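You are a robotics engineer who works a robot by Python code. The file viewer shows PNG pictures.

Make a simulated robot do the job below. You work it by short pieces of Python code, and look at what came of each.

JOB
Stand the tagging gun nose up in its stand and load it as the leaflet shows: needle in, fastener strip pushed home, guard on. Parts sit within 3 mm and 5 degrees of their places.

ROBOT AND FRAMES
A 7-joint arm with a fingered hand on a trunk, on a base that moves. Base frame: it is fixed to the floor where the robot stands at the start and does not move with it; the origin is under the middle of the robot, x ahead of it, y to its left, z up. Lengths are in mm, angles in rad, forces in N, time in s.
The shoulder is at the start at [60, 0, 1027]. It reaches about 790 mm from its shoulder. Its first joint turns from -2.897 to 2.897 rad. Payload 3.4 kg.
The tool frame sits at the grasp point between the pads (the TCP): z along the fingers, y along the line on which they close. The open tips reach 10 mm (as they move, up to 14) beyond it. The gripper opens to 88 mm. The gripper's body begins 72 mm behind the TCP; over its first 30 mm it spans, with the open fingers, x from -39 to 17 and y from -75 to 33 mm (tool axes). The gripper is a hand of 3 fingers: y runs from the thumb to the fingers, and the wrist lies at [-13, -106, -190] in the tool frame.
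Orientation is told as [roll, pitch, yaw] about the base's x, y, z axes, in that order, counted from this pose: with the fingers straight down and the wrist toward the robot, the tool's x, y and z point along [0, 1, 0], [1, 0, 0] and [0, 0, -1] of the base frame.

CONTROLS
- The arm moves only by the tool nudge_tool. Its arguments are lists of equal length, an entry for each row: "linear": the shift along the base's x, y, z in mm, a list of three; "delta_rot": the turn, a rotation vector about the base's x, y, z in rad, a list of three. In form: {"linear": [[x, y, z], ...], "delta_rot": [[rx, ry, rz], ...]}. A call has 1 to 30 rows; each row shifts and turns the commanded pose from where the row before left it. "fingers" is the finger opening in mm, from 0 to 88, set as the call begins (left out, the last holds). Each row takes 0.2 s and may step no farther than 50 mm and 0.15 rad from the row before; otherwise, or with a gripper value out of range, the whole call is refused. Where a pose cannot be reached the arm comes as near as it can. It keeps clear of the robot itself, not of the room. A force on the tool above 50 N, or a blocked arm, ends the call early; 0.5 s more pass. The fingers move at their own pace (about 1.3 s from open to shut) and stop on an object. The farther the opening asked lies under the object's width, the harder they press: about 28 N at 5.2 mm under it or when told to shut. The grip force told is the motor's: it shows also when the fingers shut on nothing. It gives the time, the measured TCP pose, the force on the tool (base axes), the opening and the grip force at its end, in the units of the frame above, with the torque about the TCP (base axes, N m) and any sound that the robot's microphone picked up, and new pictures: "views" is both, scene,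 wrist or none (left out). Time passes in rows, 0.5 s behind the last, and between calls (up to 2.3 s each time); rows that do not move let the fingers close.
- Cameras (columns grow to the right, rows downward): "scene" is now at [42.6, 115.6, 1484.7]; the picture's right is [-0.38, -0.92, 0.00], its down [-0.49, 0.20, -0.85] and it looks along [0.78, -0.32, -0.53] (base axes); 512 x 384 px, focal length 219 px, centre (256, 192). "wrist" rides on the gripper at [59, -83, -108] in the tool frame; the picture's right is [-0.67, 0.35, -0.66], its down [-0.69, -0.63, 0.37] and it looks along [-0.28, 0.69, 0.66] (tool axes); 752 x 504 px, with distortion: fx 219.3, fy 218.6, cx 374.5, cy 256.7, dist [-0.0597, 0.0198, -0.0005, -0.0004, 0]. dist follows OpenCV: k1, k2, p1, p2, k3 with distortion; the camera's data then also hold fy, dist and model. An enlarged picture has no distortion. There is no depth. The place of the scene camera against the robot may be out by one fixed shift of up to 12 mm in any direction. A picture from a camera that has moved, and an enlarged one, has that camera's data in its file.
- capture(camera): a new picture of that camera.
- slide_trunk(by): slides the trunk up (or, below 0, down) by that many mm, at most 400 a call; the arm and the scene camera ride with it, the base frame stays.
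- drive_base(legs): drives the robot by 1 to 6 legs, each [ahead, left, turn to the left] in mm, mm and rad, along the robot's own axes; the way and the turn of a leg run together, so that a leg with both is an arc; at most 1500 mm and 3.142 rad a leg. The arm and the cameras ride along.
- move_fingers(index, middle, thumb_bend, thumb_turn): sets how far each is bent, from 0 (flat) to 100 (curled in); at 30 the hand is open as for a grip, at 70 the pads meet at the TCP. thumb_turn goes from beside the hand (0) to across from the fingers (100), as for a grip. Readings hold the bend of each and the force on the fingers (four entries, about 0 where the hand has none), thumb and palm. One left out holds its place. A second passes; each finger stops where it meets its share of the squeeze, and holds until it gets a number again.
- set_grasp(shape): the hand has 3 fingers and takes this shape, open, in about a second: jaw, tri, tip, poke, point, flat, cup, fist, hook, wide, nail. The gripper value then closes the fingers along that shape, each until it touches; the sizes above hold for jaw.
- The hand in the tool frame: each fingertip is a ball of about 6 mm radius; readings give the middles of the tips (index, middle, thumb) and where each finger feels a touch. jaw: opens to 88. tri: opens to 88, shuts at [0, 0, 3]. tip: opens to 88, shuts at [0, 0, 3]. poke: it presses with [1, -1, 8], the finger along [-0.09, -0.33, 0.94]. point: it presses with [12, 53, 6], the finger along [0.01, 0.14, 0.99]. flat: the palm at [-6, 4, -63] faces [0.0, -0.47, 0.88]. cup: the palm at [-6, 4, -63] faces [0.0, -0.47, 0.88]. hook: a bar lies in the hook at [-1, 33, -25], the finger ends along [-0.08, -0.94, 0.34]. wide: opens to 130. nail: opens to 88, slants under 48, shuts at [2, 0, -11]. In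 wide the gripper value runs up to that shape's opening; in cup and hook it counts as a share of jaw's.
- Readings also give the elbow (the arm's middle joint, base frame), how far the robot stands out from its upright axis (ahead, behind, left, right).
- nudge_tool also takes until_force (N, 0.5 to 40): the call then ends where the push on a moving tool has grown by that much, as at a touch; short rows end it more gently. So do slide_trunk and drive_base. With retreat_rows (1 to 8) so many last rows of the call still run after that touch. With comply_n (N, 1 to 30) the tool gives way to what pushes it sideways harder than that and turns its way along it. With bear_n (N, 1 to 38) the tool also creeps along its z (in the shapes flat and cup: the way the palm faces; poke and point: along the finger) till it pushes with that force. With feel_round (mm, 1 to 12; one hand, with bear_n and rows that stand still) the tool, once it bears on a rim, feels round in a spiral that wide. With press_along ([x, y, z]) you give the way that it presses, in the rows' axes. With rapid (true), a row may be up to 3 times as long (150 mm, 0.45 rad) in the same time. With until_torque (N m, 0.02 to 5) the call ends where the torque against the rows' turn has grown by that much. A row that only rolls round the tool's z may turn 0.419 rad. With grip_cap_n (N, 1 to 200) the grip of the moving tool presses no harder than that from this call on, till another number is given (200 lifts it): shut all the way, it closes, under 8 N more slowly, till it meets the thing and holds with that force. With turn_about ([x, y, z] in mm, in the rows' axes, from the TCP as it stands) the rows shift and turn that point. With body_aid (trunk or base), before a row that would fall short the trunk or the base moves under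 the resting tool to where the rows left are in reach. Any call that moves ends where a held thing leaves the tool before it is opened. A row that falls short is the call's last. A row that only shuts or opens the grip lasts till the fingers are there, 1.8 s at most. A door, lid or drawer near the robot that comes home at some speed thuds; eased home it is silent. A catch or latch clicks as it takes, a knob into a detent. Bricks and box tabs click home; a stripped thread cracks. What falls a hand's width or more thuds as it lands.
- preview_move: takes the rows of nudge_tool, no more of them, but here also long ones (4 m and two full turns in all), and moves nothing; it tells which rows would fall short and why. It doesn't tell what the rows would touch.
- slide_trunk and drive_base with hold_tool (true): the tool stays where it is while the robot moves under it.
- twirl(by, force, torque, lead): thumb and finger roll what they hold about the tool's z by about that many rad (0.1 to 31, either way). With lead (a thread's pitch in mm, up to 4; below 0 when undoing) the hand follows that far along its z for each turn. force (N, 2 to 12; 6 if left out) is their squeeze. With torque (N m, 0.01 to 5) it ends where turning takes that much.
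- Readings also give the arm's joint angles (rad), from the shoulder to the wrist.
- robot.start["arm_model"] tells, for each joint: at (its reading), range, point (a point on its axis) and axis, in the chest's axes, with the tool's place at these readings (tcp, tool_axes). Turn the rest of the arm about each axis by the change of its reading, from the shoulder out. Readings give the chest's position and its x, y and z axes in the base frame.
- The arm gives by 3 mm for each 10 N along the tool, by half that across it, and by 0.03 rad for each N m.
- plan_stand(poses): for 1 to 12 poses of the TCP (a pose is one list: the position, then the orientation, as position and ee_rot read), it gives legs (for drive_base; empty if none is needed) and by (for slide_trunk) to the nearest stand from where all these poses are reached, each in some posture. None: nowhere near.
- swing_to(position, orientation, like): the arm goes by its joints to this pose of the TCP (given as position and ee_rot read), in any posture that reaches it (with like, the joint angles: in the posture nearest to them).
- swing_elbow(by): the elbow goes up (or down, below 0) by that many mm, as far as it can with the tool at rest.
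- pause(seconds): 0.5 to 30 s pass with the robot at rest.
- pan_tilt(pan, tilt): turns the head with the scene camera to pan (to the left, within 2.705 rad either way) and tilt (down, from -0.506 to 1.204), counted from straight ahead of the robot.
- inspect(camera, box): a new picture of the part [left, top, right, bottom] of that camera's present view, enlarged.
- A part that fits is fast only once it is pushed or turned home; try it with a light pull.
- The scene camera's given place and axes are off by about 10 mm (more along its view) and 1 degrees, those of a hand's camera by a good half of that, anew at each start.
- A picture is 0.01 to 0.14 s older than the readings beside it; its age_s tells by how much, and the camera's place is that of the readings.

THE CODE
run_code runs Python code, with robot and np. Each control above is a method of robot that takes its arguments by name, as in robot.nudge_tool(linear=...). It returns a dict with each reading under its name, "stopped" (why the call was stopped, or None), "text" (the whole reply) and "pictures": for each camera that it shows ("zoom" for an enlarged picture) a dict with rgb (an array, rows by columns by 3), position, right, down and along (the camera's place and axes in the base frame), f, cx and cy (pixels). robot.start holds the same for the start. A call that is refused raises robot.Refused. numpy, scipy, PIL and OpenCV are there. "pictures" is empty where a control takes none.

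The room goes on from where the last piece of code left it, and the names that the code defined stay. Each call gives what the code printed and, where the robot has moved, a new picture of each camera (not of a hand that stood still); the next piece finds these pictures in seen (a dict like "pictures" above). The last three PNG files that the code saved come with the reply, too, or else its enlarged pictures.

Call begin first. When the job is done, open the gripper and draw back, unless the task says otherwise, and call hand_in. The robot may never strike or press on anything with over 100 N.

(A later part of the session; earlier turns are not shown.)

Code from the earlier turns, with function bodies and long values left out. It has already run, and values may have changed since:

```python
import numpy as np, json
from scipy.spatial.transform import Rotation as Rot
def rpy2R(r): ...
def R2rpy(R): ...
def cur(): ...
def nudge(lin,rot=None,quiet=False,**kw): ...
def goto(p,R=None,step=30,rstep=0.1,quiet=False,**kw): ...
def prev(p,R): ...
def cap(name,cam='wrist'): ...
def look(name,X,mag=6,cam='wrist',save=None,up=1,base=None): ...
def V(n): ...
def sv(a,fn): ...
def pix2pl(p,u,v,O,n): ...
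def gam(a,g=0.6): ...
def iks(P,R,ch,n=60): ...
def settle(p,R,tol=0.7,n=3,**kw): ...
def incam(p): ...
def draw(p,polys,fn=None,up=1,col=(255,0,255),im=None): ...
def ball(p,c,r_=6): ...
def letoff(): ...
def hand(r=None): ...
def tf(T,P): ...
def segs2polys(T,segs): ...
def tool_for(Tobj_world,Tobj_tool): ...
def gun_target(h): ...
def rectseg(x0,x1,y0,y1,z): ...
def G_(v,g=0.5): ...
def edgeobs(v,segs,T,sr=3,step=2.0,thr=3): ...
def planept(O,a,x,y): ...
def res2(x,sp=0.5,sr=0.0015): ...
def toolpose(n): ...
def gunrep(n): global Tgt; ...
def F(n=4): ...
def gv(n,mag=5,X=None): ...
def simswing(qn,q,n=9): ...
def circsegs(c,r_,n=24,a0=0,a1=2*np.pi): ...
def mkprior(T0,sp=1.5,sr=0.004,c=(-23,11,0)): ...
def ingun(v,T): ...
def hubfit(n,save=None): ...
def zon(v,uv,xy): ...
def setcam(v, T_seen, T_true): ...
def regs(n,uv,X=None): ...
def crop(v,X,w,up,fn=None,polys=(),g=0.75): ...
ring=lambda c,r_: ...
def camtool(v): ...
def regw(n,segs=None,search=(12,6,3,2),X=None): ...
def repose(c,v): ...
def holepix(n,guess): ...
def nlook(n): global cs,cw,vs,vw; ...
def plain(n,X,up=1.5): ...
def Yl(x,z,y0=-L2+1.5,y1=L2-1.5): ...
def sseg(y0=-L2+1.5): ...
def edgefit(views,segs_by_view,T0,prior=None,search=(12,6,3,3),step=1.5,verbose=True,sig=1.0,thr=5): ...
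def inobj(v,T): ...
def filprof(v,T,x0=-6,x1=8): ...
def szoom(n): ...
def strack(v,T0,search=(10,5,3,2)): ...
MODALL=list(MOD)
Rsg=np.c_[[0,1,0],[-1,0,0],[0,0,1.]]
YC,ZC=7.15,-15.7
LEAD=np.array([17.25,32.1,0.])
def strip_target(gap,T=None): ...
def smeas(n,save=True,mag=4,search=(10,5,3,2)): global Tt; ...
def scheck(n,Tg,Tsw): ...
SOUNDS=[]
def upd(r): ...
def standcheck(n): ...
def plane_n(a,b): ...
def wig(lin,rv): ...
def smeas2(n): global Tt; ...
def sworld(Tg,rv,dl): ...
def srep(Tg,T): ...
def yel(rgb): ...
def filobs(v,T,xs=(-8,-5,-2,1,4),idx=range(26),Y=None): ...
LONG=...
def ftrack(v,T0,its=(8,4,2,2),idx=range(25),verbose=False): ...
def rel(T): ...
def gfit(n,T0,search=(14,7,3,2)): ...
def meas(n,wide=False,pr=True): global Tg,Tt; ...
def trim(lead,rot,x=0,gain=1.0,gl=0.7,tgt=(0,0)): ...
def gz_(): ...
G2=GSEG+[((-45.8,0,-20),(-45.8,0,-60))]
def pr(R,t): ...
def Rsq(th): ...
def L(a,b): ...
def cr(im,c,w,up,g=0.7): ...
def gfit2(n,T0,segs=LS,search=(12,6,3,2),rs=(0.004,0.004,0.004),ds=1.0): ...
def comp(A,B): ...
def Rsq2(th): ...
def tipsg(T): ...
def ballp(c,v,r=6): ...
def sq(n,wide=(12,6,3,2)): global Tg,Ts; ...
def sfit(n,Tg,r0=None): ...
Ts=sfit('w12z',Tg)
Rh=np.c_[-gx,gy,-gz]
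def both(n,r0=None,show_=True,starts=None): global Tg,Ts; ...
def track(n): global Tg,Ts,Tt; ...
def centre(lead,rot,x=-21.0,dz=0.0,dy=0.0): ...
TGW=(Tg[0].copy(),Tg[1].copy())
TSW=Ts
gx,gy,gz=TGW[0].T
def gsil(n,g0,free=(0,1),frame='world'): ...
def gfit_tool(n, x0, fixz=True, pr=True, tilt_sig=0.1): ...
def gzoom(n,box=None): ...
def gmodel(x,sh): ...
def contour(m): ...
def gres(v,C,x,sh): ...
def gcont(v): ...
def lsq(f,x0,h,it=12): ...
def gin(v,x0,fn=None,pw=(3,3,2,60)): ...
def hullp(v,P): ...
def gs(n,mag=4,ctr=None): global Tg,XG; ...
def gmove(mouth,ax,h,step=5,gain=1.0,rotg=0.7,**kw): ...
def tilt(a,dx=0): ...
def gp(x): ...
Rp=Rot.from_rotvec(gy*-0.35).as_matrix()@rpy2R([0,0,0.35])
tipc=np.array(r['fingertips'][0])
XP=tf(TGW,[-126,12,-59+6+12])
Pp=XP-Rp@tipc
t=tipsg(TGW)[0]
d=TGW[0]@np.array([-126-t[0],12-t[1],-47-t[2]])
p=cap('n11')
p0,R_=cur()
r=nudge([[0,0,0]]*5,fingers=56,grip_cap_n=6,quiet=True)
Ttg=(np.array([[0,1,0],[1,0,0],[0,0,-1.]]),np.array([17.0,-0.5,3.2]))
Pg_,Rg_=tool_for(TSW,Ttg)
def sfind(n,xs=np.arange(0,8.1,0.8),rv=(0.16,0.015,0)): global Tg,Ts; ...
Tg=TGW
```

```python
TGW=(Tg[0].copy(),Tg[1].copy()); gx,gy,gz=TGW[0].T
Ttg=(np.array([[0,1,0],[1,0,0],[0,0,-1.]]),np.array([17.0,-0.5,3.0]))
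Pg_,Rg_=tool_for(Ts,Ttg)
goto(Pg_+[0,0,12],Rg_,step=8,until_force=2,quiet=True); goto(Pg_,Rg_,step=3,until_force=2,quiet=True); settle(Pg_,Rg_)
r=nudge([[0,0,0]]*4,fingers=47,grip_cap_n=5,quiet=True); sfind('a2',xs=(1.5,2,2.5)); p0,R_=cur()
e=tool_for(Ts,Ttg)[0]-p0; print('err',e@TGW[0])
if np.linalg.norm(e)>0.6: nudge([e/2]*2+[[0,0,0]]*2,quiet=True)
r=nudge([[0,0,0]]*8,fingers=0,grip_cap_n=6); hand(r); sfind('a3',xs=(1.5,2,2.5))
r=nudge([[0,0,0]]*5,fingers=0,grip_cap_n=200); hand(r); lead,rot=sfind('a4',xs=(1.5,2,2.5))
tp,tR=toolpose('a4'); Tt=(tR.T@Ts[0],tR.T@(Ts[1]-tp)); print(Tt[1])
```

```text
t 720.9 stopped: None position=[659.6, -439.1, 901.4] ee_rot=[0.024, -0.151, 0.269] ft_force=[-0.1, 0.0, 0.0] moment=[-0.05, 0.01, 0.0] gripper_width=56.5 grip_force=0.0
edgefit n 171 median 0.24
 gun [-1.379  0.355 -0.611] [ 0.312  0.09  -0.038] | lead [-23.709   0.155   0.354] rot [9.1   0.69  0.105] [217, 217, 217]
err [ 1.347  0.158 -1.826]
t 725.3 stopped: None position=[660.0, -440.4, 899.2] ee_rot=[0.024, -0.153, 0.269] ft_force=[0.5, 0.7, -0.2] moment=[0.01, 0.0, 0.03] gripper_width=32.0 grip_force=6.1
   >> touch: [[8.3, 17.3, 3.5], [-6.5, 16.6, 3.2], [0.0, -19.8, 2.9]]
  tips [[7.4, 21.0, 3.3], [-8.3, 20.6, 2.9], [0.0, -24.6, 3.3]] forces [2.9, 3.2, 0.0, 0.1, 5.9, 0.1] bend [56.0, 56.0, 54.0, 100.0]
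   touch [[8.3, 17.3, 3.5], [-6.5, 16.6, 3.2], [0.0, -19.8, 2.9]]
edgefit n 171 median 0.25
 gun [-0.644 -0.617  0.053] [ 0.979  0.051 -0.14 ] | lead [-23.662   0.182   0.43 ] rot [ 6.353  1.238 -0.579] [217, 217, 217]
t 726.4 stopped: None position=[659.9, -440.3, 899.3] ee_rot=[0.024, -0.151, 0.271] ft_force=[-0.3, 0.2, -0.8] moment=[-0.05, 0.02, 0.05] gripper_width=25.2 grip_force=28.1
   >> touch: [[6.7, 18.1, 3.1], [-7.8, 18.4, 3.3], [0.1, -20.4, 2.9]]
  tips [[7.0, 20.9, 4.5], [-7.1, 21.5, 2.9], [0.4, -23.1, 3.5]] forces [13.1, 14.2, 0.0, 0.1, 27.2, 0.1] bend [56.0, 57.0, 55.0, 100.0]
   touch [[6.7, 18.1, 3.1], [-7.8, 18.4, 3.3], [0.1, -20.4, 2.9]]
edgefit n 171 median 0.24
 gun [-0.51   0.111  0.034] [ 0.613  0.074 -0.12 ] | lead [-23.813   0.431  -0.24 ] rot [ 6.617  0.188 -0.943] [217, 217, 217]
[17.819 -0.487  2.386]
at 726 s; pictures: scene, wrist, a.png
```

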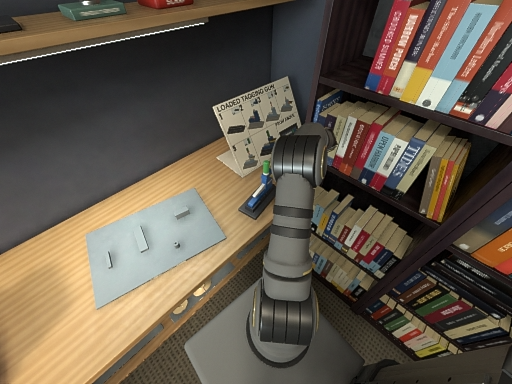

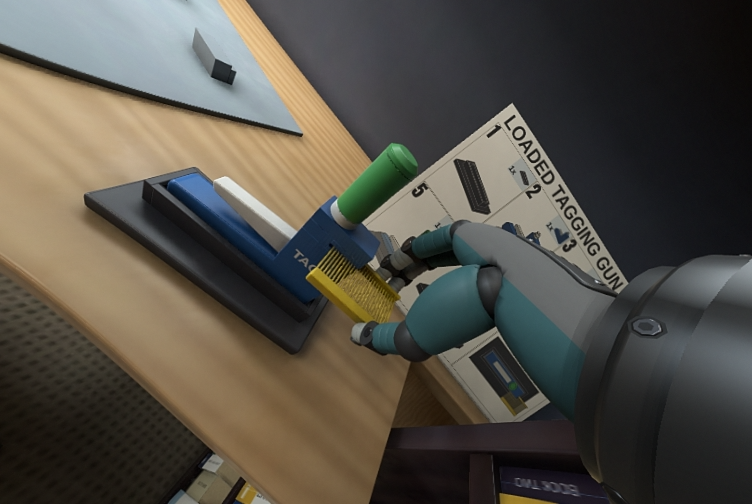

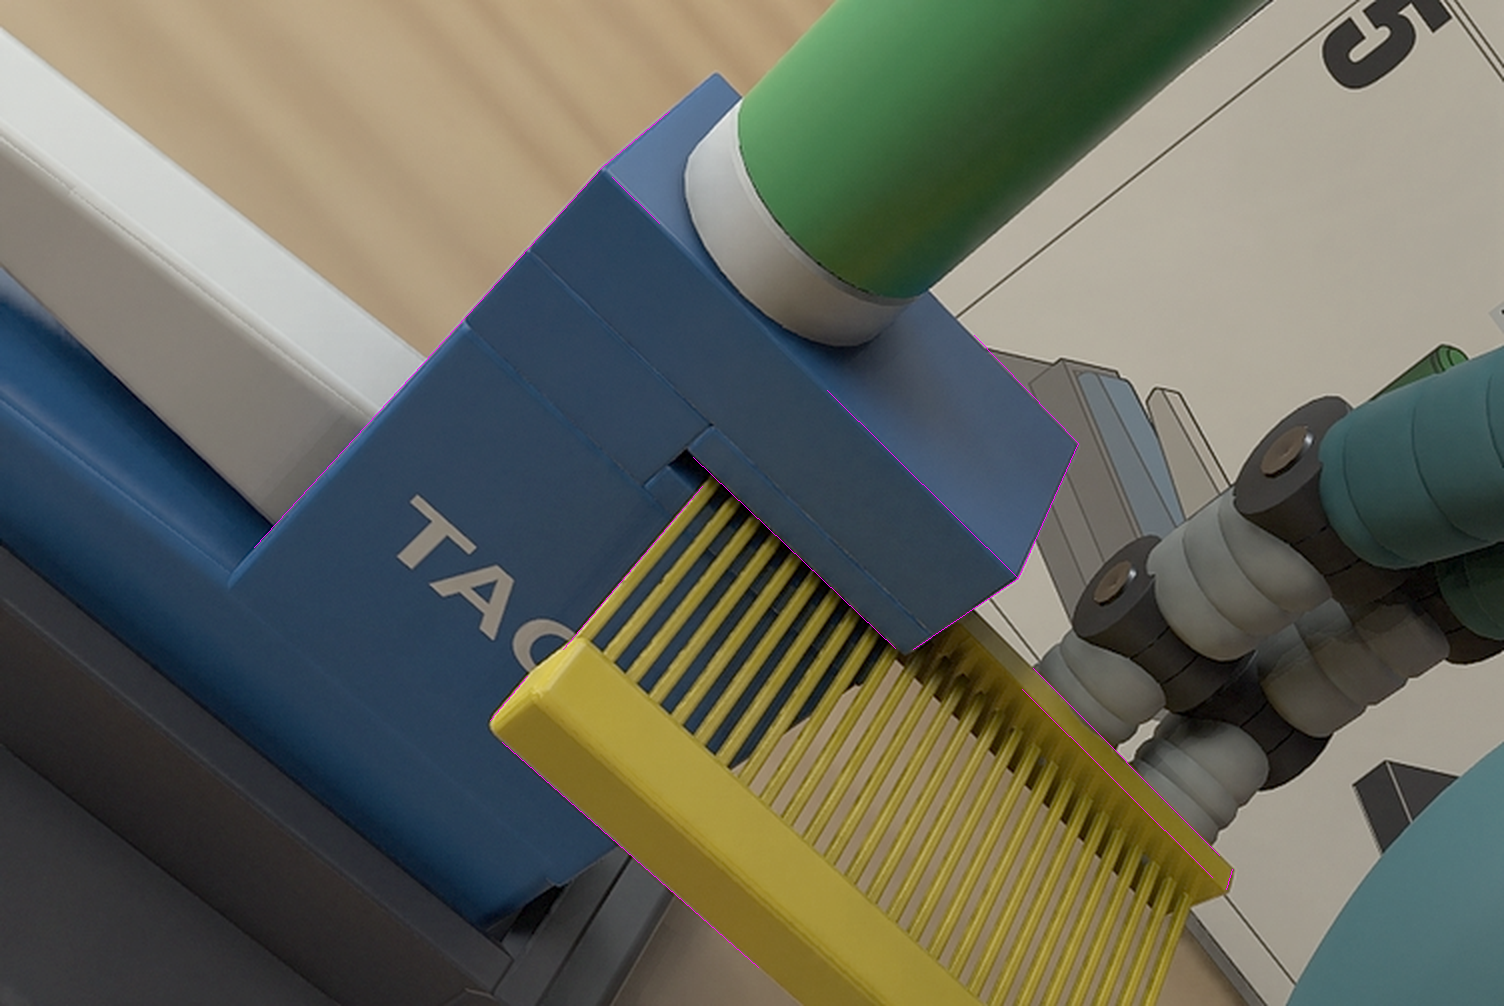

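```python
def coff():
    return (tf(Ts,[0,0,0])-Tg[1])@Tg[0]-np.array([-25.8+32.1,YC-17.25,ZC])
p0,R_=cur(); piv=tf(Ts,[17.25,19,0])-p0
rv=Tg[0]@np.radians(np.array([-0.8,-0.8,0.5])-rot)-Rot.from_matrix(Tg[0]@TGW[0].T).as_rotvec()
r=nudge([[0,0,0]]*8,[rv/6]*6+[[0,0,0]]*2,turn_about=[float(a) for a in piv],quiet=True); lead,rot=track('a5'); print(coff())
n0=len(SOUNDS)
r=nudge([-gx*0.6]*4+[[0,0,0]]*3,quiet=True); print(np.array(r['mean force'])@TGW[0]); lead,rot=track('a6'); print(coff())
for i in range(7):
    gt=((tf(Tg,[-20,7,-5])-tf(TGW,[-20,7,-5]))@TGW[0])
    dz=-0.3-0.4*np.clip(gt[2],0,2)
    r=nudge([(-gx*1.0+gz*dz)/2]*2+[[0,0,0]]*3,quiet=True); f=np.array(r['mean force'])@TGW[0]
    print(i,'F',f.round(1),r['finger forces']); lead,rot=track('a7_%d'%i); print('   centre off',coff())
    if len(SOUNDS)>n0 or f[0]>11 or r['stopped']: break
```

```text
edgefit n 171 median 0.24
 gun [-0.675  0.484 -0.197] [ 0.129 -0.025 -0.185] | lead [-22.664  -0.1    -0.889] rot [-0.213 -1.022 -0.379] [217, 217, 217, 217, 217]
[ 3.015 -0.311 -0.253]
[0.21  0.045 0.071]
edgefit n 171 median 0.26
 gun [-0.094 -1.845  0.438] [ 0.706 -0.023 -0.315] | lead [-25.109  -0.364  -0.372] rot [-1.151 -1.079  1.512] [217, 217, 174, 217, 174]
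[1.126 0.498 0.575]
0 F [ 1.1 -0.1 -0.2] [13.9, 14.4, 0.1, 0.0, 28.2, 0.0]
edgefit n 171 median 0.25
 gun [-2.125 -1.114  1.361] [ 0.648 -0.559 -0.418] | lead [-25.755  -0.269  -0.873] rot [-0.915  0.481  1.89 ] [217, 202, 217, 202, 217]
   centre off [ 0.596  0.799 -0.878]
1 F [ 3.1 -0.1  0.8] [14.0, 14.3, 0.1, 0.1, 28.3, 0.1]
edgefit n 171 median 0.24
 gun [-1.025  0.478  0.285] [ 0.135 -0.215 -0.132] | lead [-25.732  -0.119  -0.894] rot [-0.305  0.783  1.531] [217, 217, 217, 203, 173]
   centre off [ 0.515  0.744 -1.246]
2 F [ 4.4 -0.8  1.1] [14.1, 13.8, 0.1, 0.0, 28.8, 0.0]
edgefit n 171 median 0.25
 gun [-2.026  1.626  1.339] [-0.324 -0.439 -0.018] | lead [-25.742   0.168  -0.564] rot [0.456 1.19  0.279] [217, 217, 217, 201, 170]
   centre off [ 0.134  0.328 -1.368]
3 F [ 7.3 -0.3  2.6] [14.6, 13.9, 0.1, 0.0, 28.9, 0.0]
edgefit n 171 median 0.25
 gun [-1.405  0.389  0.848] [-0.114 -0.601 -0.09 ] | lead [-25.729   0.223  -0.542] rot [ 0.424  1.335 -0.651] [217, 217, 217, 217, 167]
   centre off [-0.137 -0.138 -1.416]
4 F [9.3 0.1 3.6] [14.9, 13.8, 0.0, 0.0, 28.6, 0.1]
edgefit n 171 median 0.26
 gun [-1.912 -0.62   0.799] [-0.038 -0.393 -0.187] | lead [-25.72    0.179  -0.379] rot [ 0.624  1.532 -1.078] [217, 217, 217, 217, 166]
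   centre off [-0.264 -0.416 -1.424]
5 F [10.2  0.2  4.1] [14.7, 13.8, 0.0, 0.1, 28.2, 0.0]
edgefit n 171 median 0.25
 gun [-0.995 -0.412  0.822] [ 0.067 -0.451 -0.156] | lead [-25.718   0.196  -0.392] rot [ 0.758  1.616 -1.09 ] [217, 217, 217, 217, 167]
   centre off [-0.268 -0.404 -1.525]
6 F [10.7  0.1  4.3] [14.8, 13.8, 0.1, 0.0, 28.3, 0.0]
edgefit n 171 median 0.25
 gun [-0.775 -0.446  0.5  ] [ 0.065 -0.334 -0.22 ] | lead [-25.721   0.171  -0.345] rot [ 0.828  1.669 -1.106] [217, 217, 174, 202, 167]
   centre off [-0.277 -0.437 -1.529]
at 738 s; pictures: scene, wrist, a.png
```

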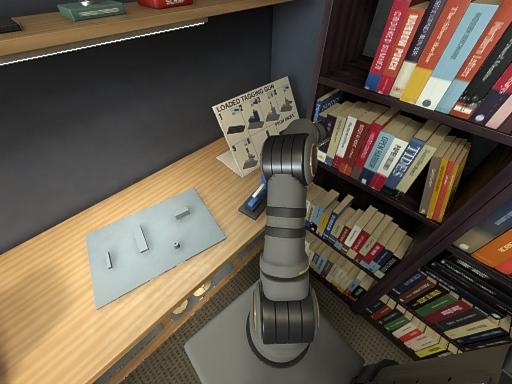

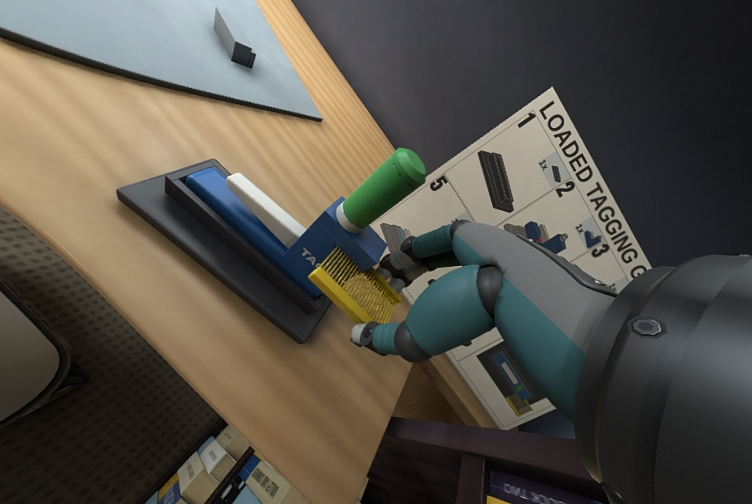

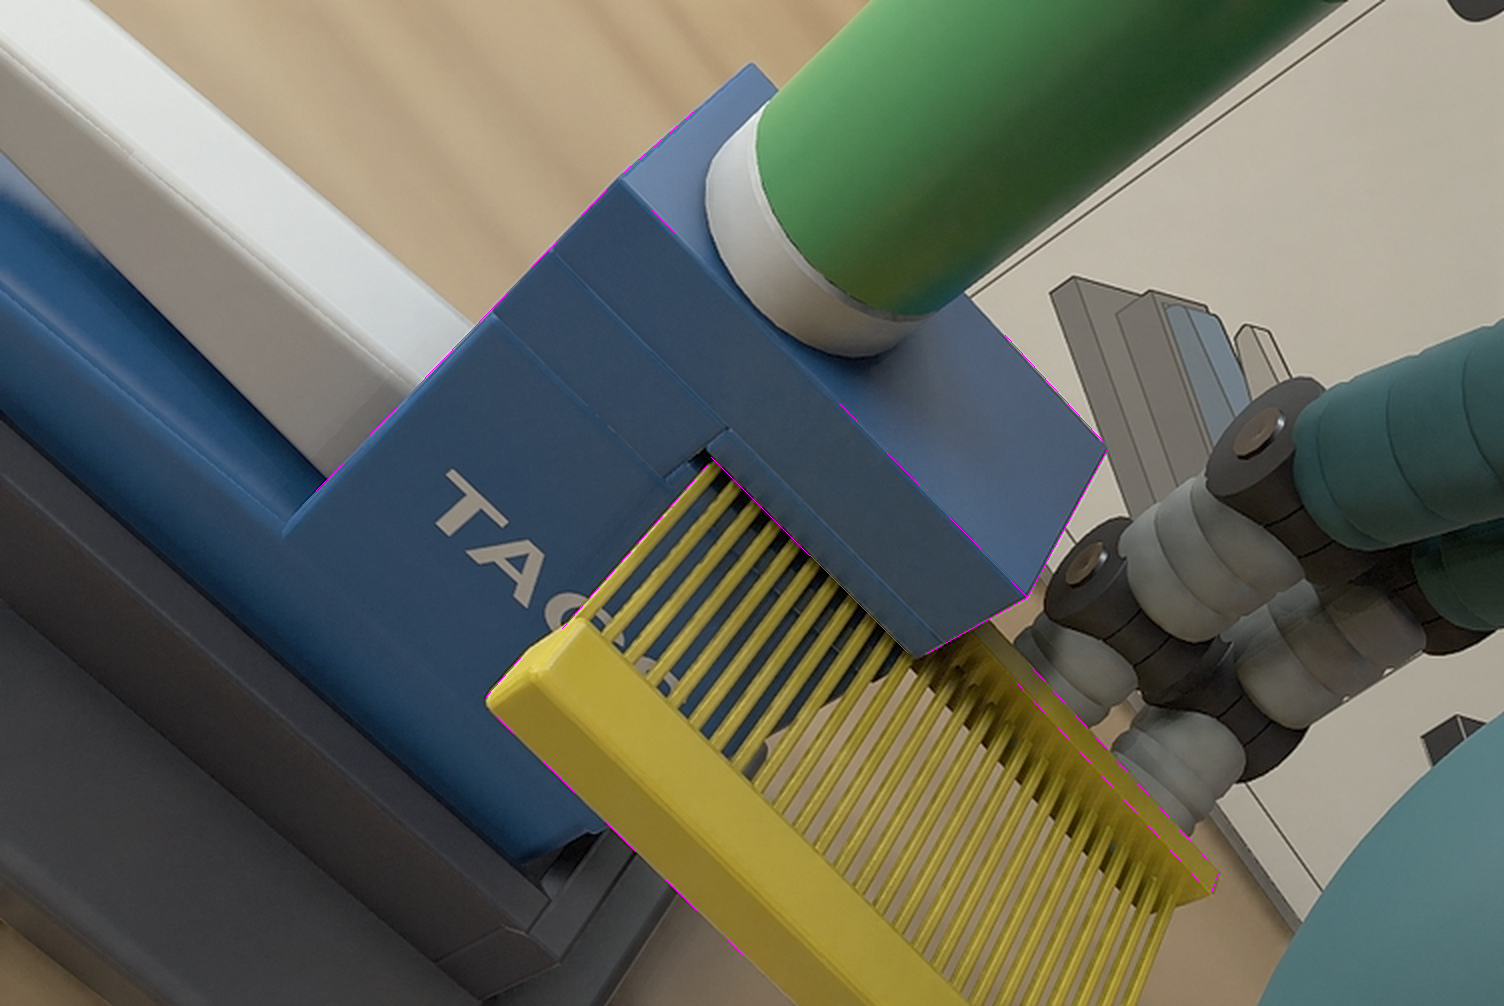

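```python
f=np.array([10.7,0,4.3])
for i in range(5):
    p0,R_=cur(); piv=tf(Tg,[-5,YC,ZC])-p0
    rv=Tg[0]@np.radians(np.clip((np.array([-0.8,-0.2,0.0])-rot)*1.1,-2.2,2.2))
    gt=((tf(Tg,[-20,7,-5])-tf(TGW,[-20,7,-5]))@TGW[0]); dz=-0.2-0.4*np.clip(gt[2],0,2)
    dx=-np.clip((17-f[0])*0.35,0,1.3)
    r=nudge([(gx*dx+gz*dz)/3]*3+[[0,0,0]]*2,[rv/3]*3+[[0,0,0]]*2,turn_about=[float(a) for a in piv],quiet=True); f=np.array(r['mean force'])@TGW[0]
    print(i,'F',f.round(1),r['finger forces'],r['ee_rot'],r.get('touch')); lead,rot=track('a8_%d'%i); print('   centre off',coff())
    if len(SOUNDS)>n0 or f[0]>18 or r['stopped'] or gt[0]<-5: break
```

```text
0 F [13.1 -0.2  4.9] [15.3, 13.4, 0.0, 0.0, 28.6, 0.1] [-0.033, 0.013, 0.308] [[6.3, 16.9, 3.1], [-7.7, 17.5, 2.6], [-0.3, -19.1, 3.7]]
edgefit n 171 median 0.26
 gun [-1.897 -0.402  1.086] [ 0.065 -0.611 -0.246] | lead [-25.739   0.032  -0.019] rot [-0.312  1.789 -0.965] [217, 217, 174, 217, 173]
   centre off [-0.248 -0.508 -0.921]
1 F [12.3  0.3  4.7] [15.8, 13.3, 0.0, 0.0, 28.8, 0.0] [-0.069, 0.029, 0.321] [[7.0, 18.2, 2.7], [-8.0, 17.4, 3.1], [-1.4, -20.6, 3.0]]
edgefit n 171 median 0.26
 gun [-1.335  0.523  1.361] [ 0.11  -0.944 -0.167] | lead [-25.683   0.212  -0.235] rot [-1.353  1.655 -0.585] [217, 217, 176, 217, 172]
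   centre off [-0.068 -0.121 -0.749]
2 F [12.4 -0.2  5.5] [16.0, 12.8, 0.1, 0.0, 29.0, 0.0] [-0.103, 0.018, 0.338] [[7.4, 19.0, 3.3], [-7.7, 15.9, 2.8], [-0.2, -20.0, 2.5]]
edgefit n 171 median 0.27
 gun [-2.009 -0.185  1.448] [ 0.194 -0.744  0.092] | lead [-25.507   0.329  -0.576] rot [-0.451  1.448 -0.28 ] [217, 217, 169, 214, 176]
   centre off [ 0.2   0.17 -1.25]
3 F [14.7 -0.5  6.1] [15.8, 12.7, 0.0, 0.1, 29.1, 0.0] [-0.138, 0.028, 0.341] [[6.8, 18.5, 2.7], [-7.7, 15.8, 3.2], [-0.9, -20.9, 2.7]]
edgefit n 171 median 0.49
 gun [-3.757 -0.294  3.248] [ 0.254 -1.039  0.219] | lead [-25.591   0.187  -0.361] rot [-0.767  1.812  0.227] [217, 217, 172, 216, 172]
   centre off [ 0.265  0.309 -1.147]
4 F [15.5 -0.6  6.6] [16.9, 12.9, 0.1, 0.1, 29.0, 0.1] [-0.178, 0.034, 0.333] [[7.1, 18.1, 3.2], [-8.0, 15.5, 1.5], [-1.8, -20.7, 2.8]]
edgefit n 171 median 0.5
 gun [-3.5    0.133  2.685] [ 0.116 -0.65   0.783] | lead [-24.937   1.333  -1.331] rot [-0.485  1.275 -0.602] [217, 217, 172, 217, 174]
   centre off [ 0.674  0.994 -1.896]
at 743 s; pictures: scene, wrist, a.png
```

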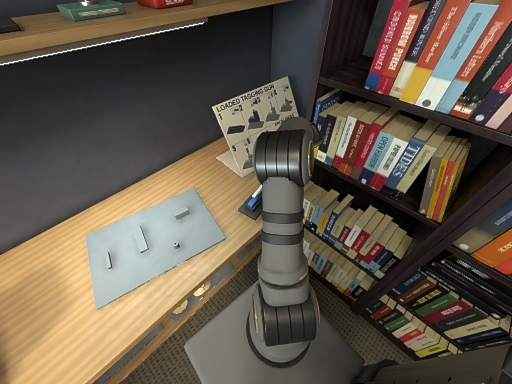

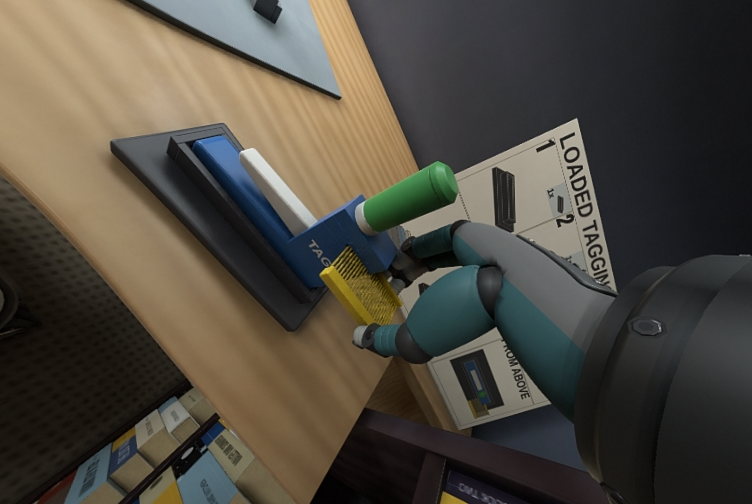

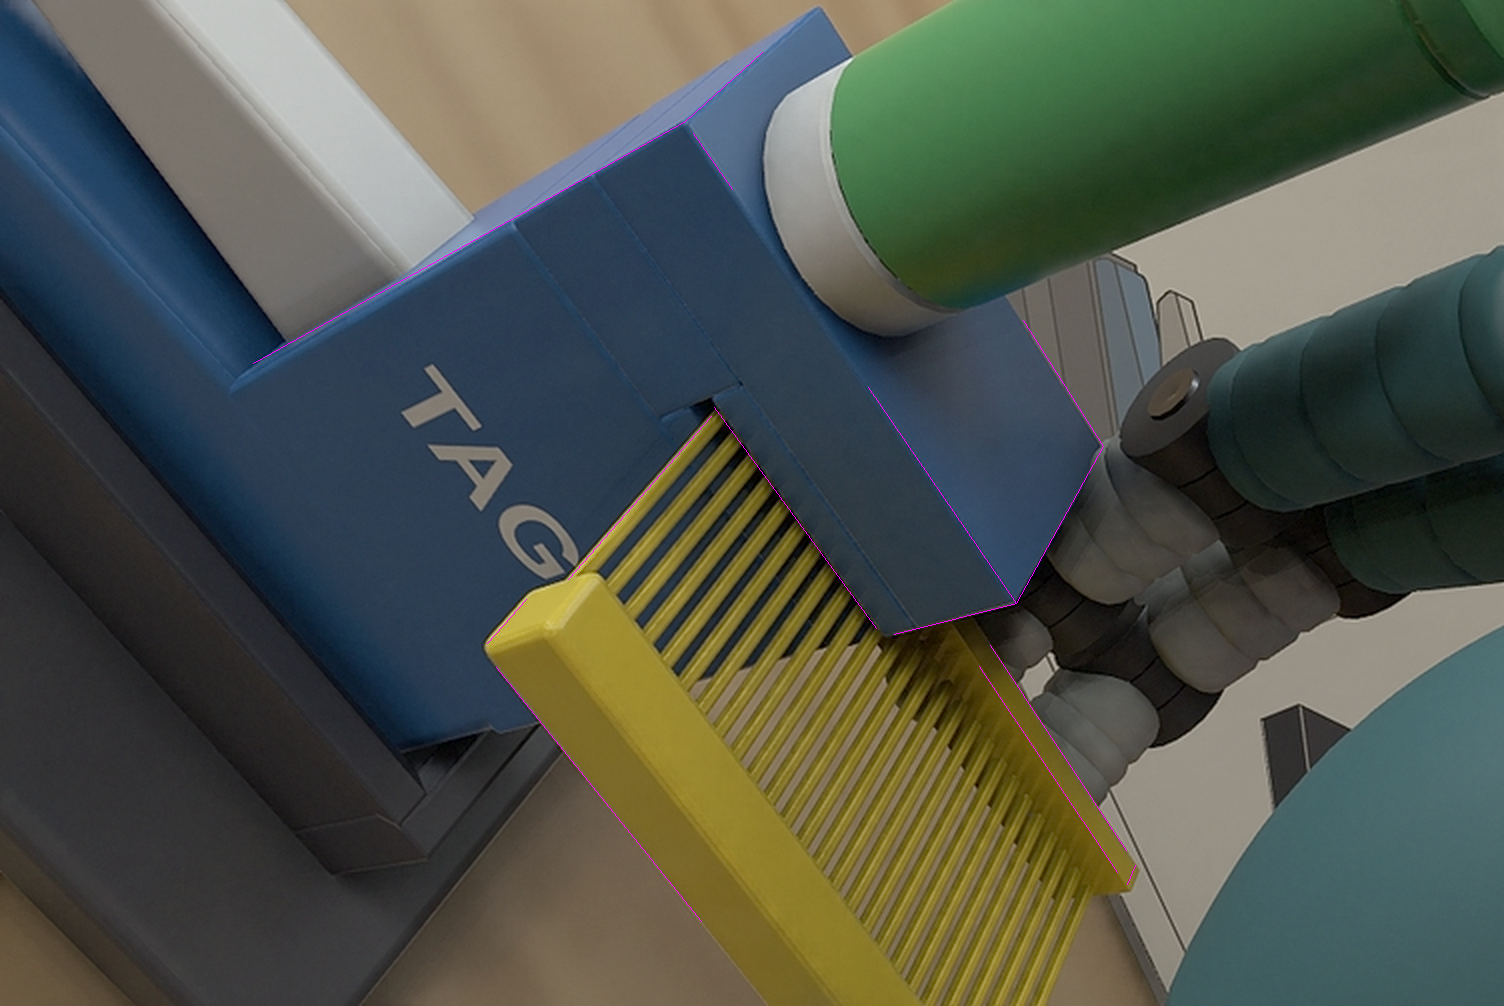

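```python
for i in range(8):
    dx=np.clip((f[0]-1.5)*0.28,0.3,2.0)
    r=nudge([(gx*dx+gz*dx*0.3)/2]*2+[[0,0,0]]*3,quiet=True); f=np.array(r['mean force'])@TGW[0]; print(i,f.round(1))
    if f[0]<2.5: break
r=nudge([[0,0,0]]*4,fingers=0,grip_cap_n=5); print(np.array(r['mean force'])@TGW[0])
r=nudge([[0,0,0]]*6,fingers=54); hand(r)
p0,R_=cur(); Rl=Rot.from_rotvec(gy*0.12).as_matrix()@Rg_
goto(p0+gx*4+[0,0,14],Rl,step=4,rstep=0.06,until_force=2)
Tg=TGW; lead,rot=sfind('a9',xs=(0,0.5,1,1.5,2))
```

```text
0 [11.2 -0.4  5.2]
1 [ 6.8 -0.8  3.3]
2 [ 5.5 -0.7  2.3]
3 [ 4.1 -0.2  1.8]
4 [2.6 0.4 0.7]
5 [1.7 0.5 0.4]
t 751.3 stopped: None position=[659.3, -435.7, 902.7] ee_rot=[-0.171, 0.036, 0.345] ft_force=[0.2, -1.4, 0.2] moment=[0.04, 0.04, 0.03] gripper_width=30.6 grip_force=5.8
   >> touch: [[8.0, 17.2, 3.1], [-6.3, 15.8, 4.0], [1.5, -21.0, 3.0]]
[ 1.718 -0.208  0.508]
t 753.4 stopped: None position=[659.2, -435.4, 902.8] ee_rot=[-0.172, 0.038, 0.346] ft_force=[0.1, -0.1, 0.0] moment=[0.0, 0.01, -0.03] gripper_width=53.2 grip_force=0.0
  tips [[7.8, 32.8, 3.3], [-7.7, 32.5, 2.4], [-0.1, -34.0, 1.4]] forces [0.0, 0.1, 0.0, 0.0, 0.0, 0.0] bend [45.0, 45.0, 47.0, 100.0]
t 755.3 stopped: None position=[660.3, -439.6, 918.0] ee_rot=[0.15, -0.158, 0.258] ft_force=[0.3, -0.4, 0.2] moment=[0.0, 0.03, 0.0] gripper_width=53.2 grip_force=0.0 joint angles=[0.794, 0.761, -0.379, 1.323, 1.143, 1.3, -1.749] elbow=[426.5, -244.4, 1195.4]
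edgefit n 171 median 0.24
 gun [-1.578 -0.063 -0.397] [ 0.108 -0.123 -0.081] | lead [-25.906  -0.186   0.852] rot [9.704 1.118 0.267] [217, 217, 217, 200, 200]
at 755 s; pictures: scene, wrist, a.png
```

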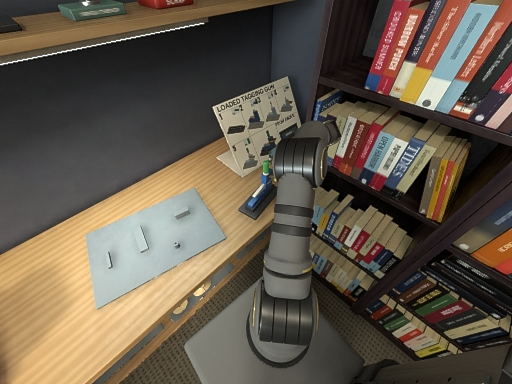

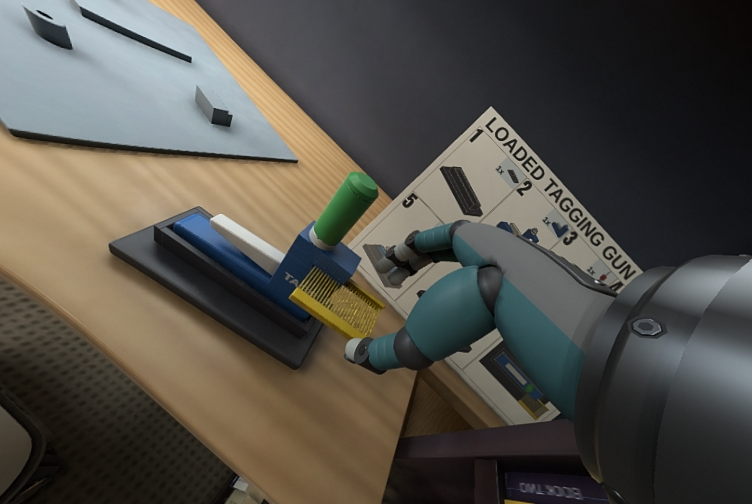

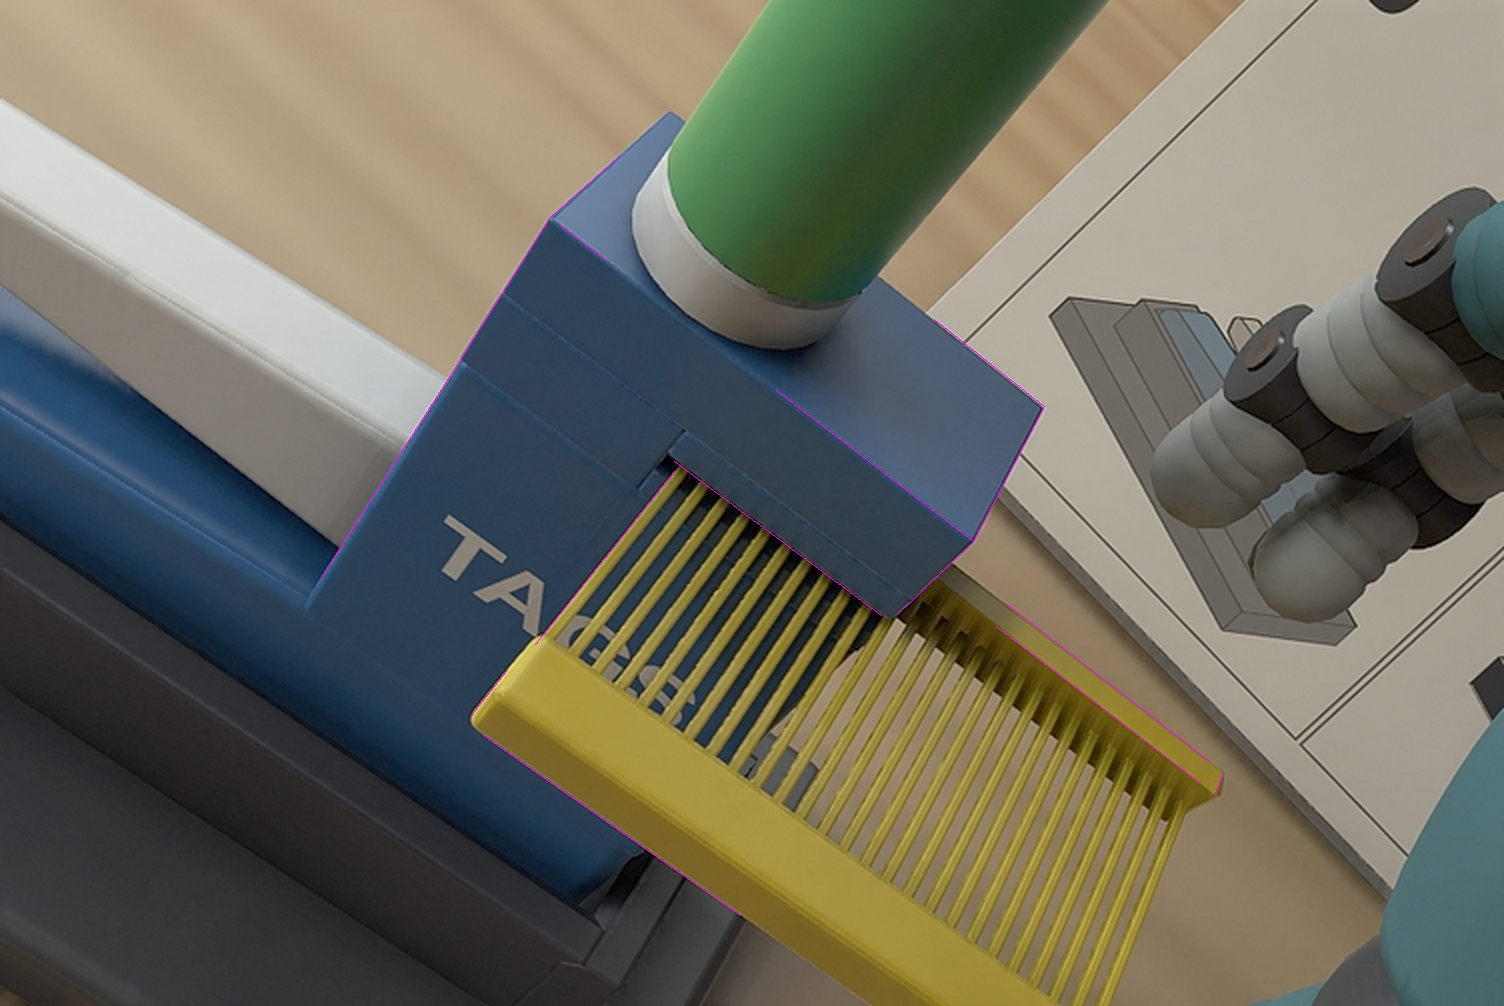

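```python
TGW=(Tg[0].copy(),Tg[1].copy()); gx,gy,gz=TGW[0].T
Rlean=Rot.from_rotvec([0,-0.08,0]).as_matrix()
Ttg=(Rlean@np.array([[0,1,0],[1,0,0],[0,0,-1.]]),np.array([0,-0.5,3.0])+Rlean@[17.0,0,0])
Pg_,Rg_=tool_for(Ts,Ttg); print(R2rpy(Rg_),(Pg_-TGW[1])@TGW[0])
if R2rpy(Rg_)[0]<0.03:
    Rlean=Rlean.T; Ttg=(Rlean@np.array([[0,1,0],[1,0,0],[0,0,-1.]]),np.array([0,-0.5,3.0])+Rlean@[17.0,0,0]); Pg_,Rg_=tool_for(Ts,Ttg); print(R2rpy(Rg_),(Pg_-TGW[1])@TGW[0])
goto(Pg_,Rg_,step=3,until_force=2,quiet=True); settle(Pg_,Rg_)
r=nudge([[0,0,0]]*4,fingers=46,grip_cap_n=5,quiet=True); sfind('b2',xs=(0,0.5)); p0,R_=cur()
e=tool_for(Ts,Ttg)[0]-p0; print('err',e@TGW[0])
if np.linalg.norm(e)>0.6: nudge([e*0.4]*2+[[0,0,0]]*2,quiet=True)
r=nudge([[0,0,0]]*8,fingers=0,grip_cap_n=6); hand(r); sfind('b3',xs=(0,0.5))
r=nudge([[0,0,0]]*5,fingers=0,grip_cap_n=200); hand(r); lead,rot=sfind('b4',xs=(0,0.5))
tp,tR=toolpose('b4'); Tt=(tR.T@Ts[0],tR.T@(Ts[1]-tp)); print((np.array(r['fingertips'])-Tt[1])@Tt[0])
```

```text
[ 0.097 -0.159  0.27 ] [ 23.533  -9.74  -15.664]
t 759.0 stopped: None position=[658.6, -438.7, 899.3] ee_rot=[0.095, -0.153, 0.274] ft_force=[-0.4, 1.0, 0.2] moment=[-0.03, -0.01, 0.02] gripper_width=53.2 grip_force=0.1
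edgefit n 171 median 0.24
 gun [ 1.021  0.29  -0.356] [0.09  0.108 0.053] | lead [-25.792   0.005   0.541] rot [9.185 0.765 0.109] [217, 217]
err [ 0.789  1.087 -0.253]
t 763.5 stopped: None position=[659.9, -439.3, 900.2] ee_rot=[0.095, -0.153, 0.274] ft_force=[0.4, -0.1, 0.1] moment=[-0.04, 0.0, 0.01] gripper_width=33.5 grip_force=5.8
   >> touch: [[7.6, 18.4, 2.6], [-7.9, 17.6, 3.3], [-0.5, -20.4, 1.7]]
  tips [[8.0, 22.1, 2.8], [-6.9, 22.3, 2.9], [0.2, -24.8, 2.4]] forces [3.2, 2.2, 0.0, 0.0, 5.4, 0.0] bend [56.0, 56.0, 55.0, 100.0]
   touch [[7.6, 18.4, 2.6], [-7.9, 17.6, 3.3], [-0.5, -20.4, 1.7]]
edgefit n 171 median 0.25
 gun [ 0.637 -0.891  1.353] [ 0.422  0.14  -0.043] | lead [-25.848  -0.161   0.603] rot [9.246 0.68  0.2  ] [217, 217]
t 764.6 stopped: None position=[659.8, -439.4, 900.3] ee_rot=[0.095, -0.153, 0.272] ft_force=[0.7, -0.5, 0.3] moment=[0.03, 0.02, -0.01] gripper_width=26.2 grip_force=27.9
   >> touch: [[7.9, 17.5, 2.6], [-6.9, 17.7, 3.2], [-0.2, -18.9, 2.0]]
  tips [[7.9, 20.7, 2.6], [-6.7, 20.9, 3.1], [-0.5, -23.5, 2.8]] forces [14.3, 12.7, 0.2, 0.0, 26.9, 0.1] bend [56.0, 57.0, 55.0, 100.0]
   touch [[7.9, 17.5, 2.6], [-6.9, 17.7, 3.2], [-0.2, -18.9, 2.0]]
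edgefit n 171 median 0.24
 gun [ 0.64  -0.94   1.441] [0.406 0.102 0.005] | lead [-25.857  -0.062   0.423] rot [8.888 0.569 0.372] [217, 217]
[[ 21.478  -9.43    0.219]
 [ 21.698 -23.934  -1.524]
 [-22.71  -17.834  -0.788]]
at 765 s; pictures: scene, wrist, a.png
```

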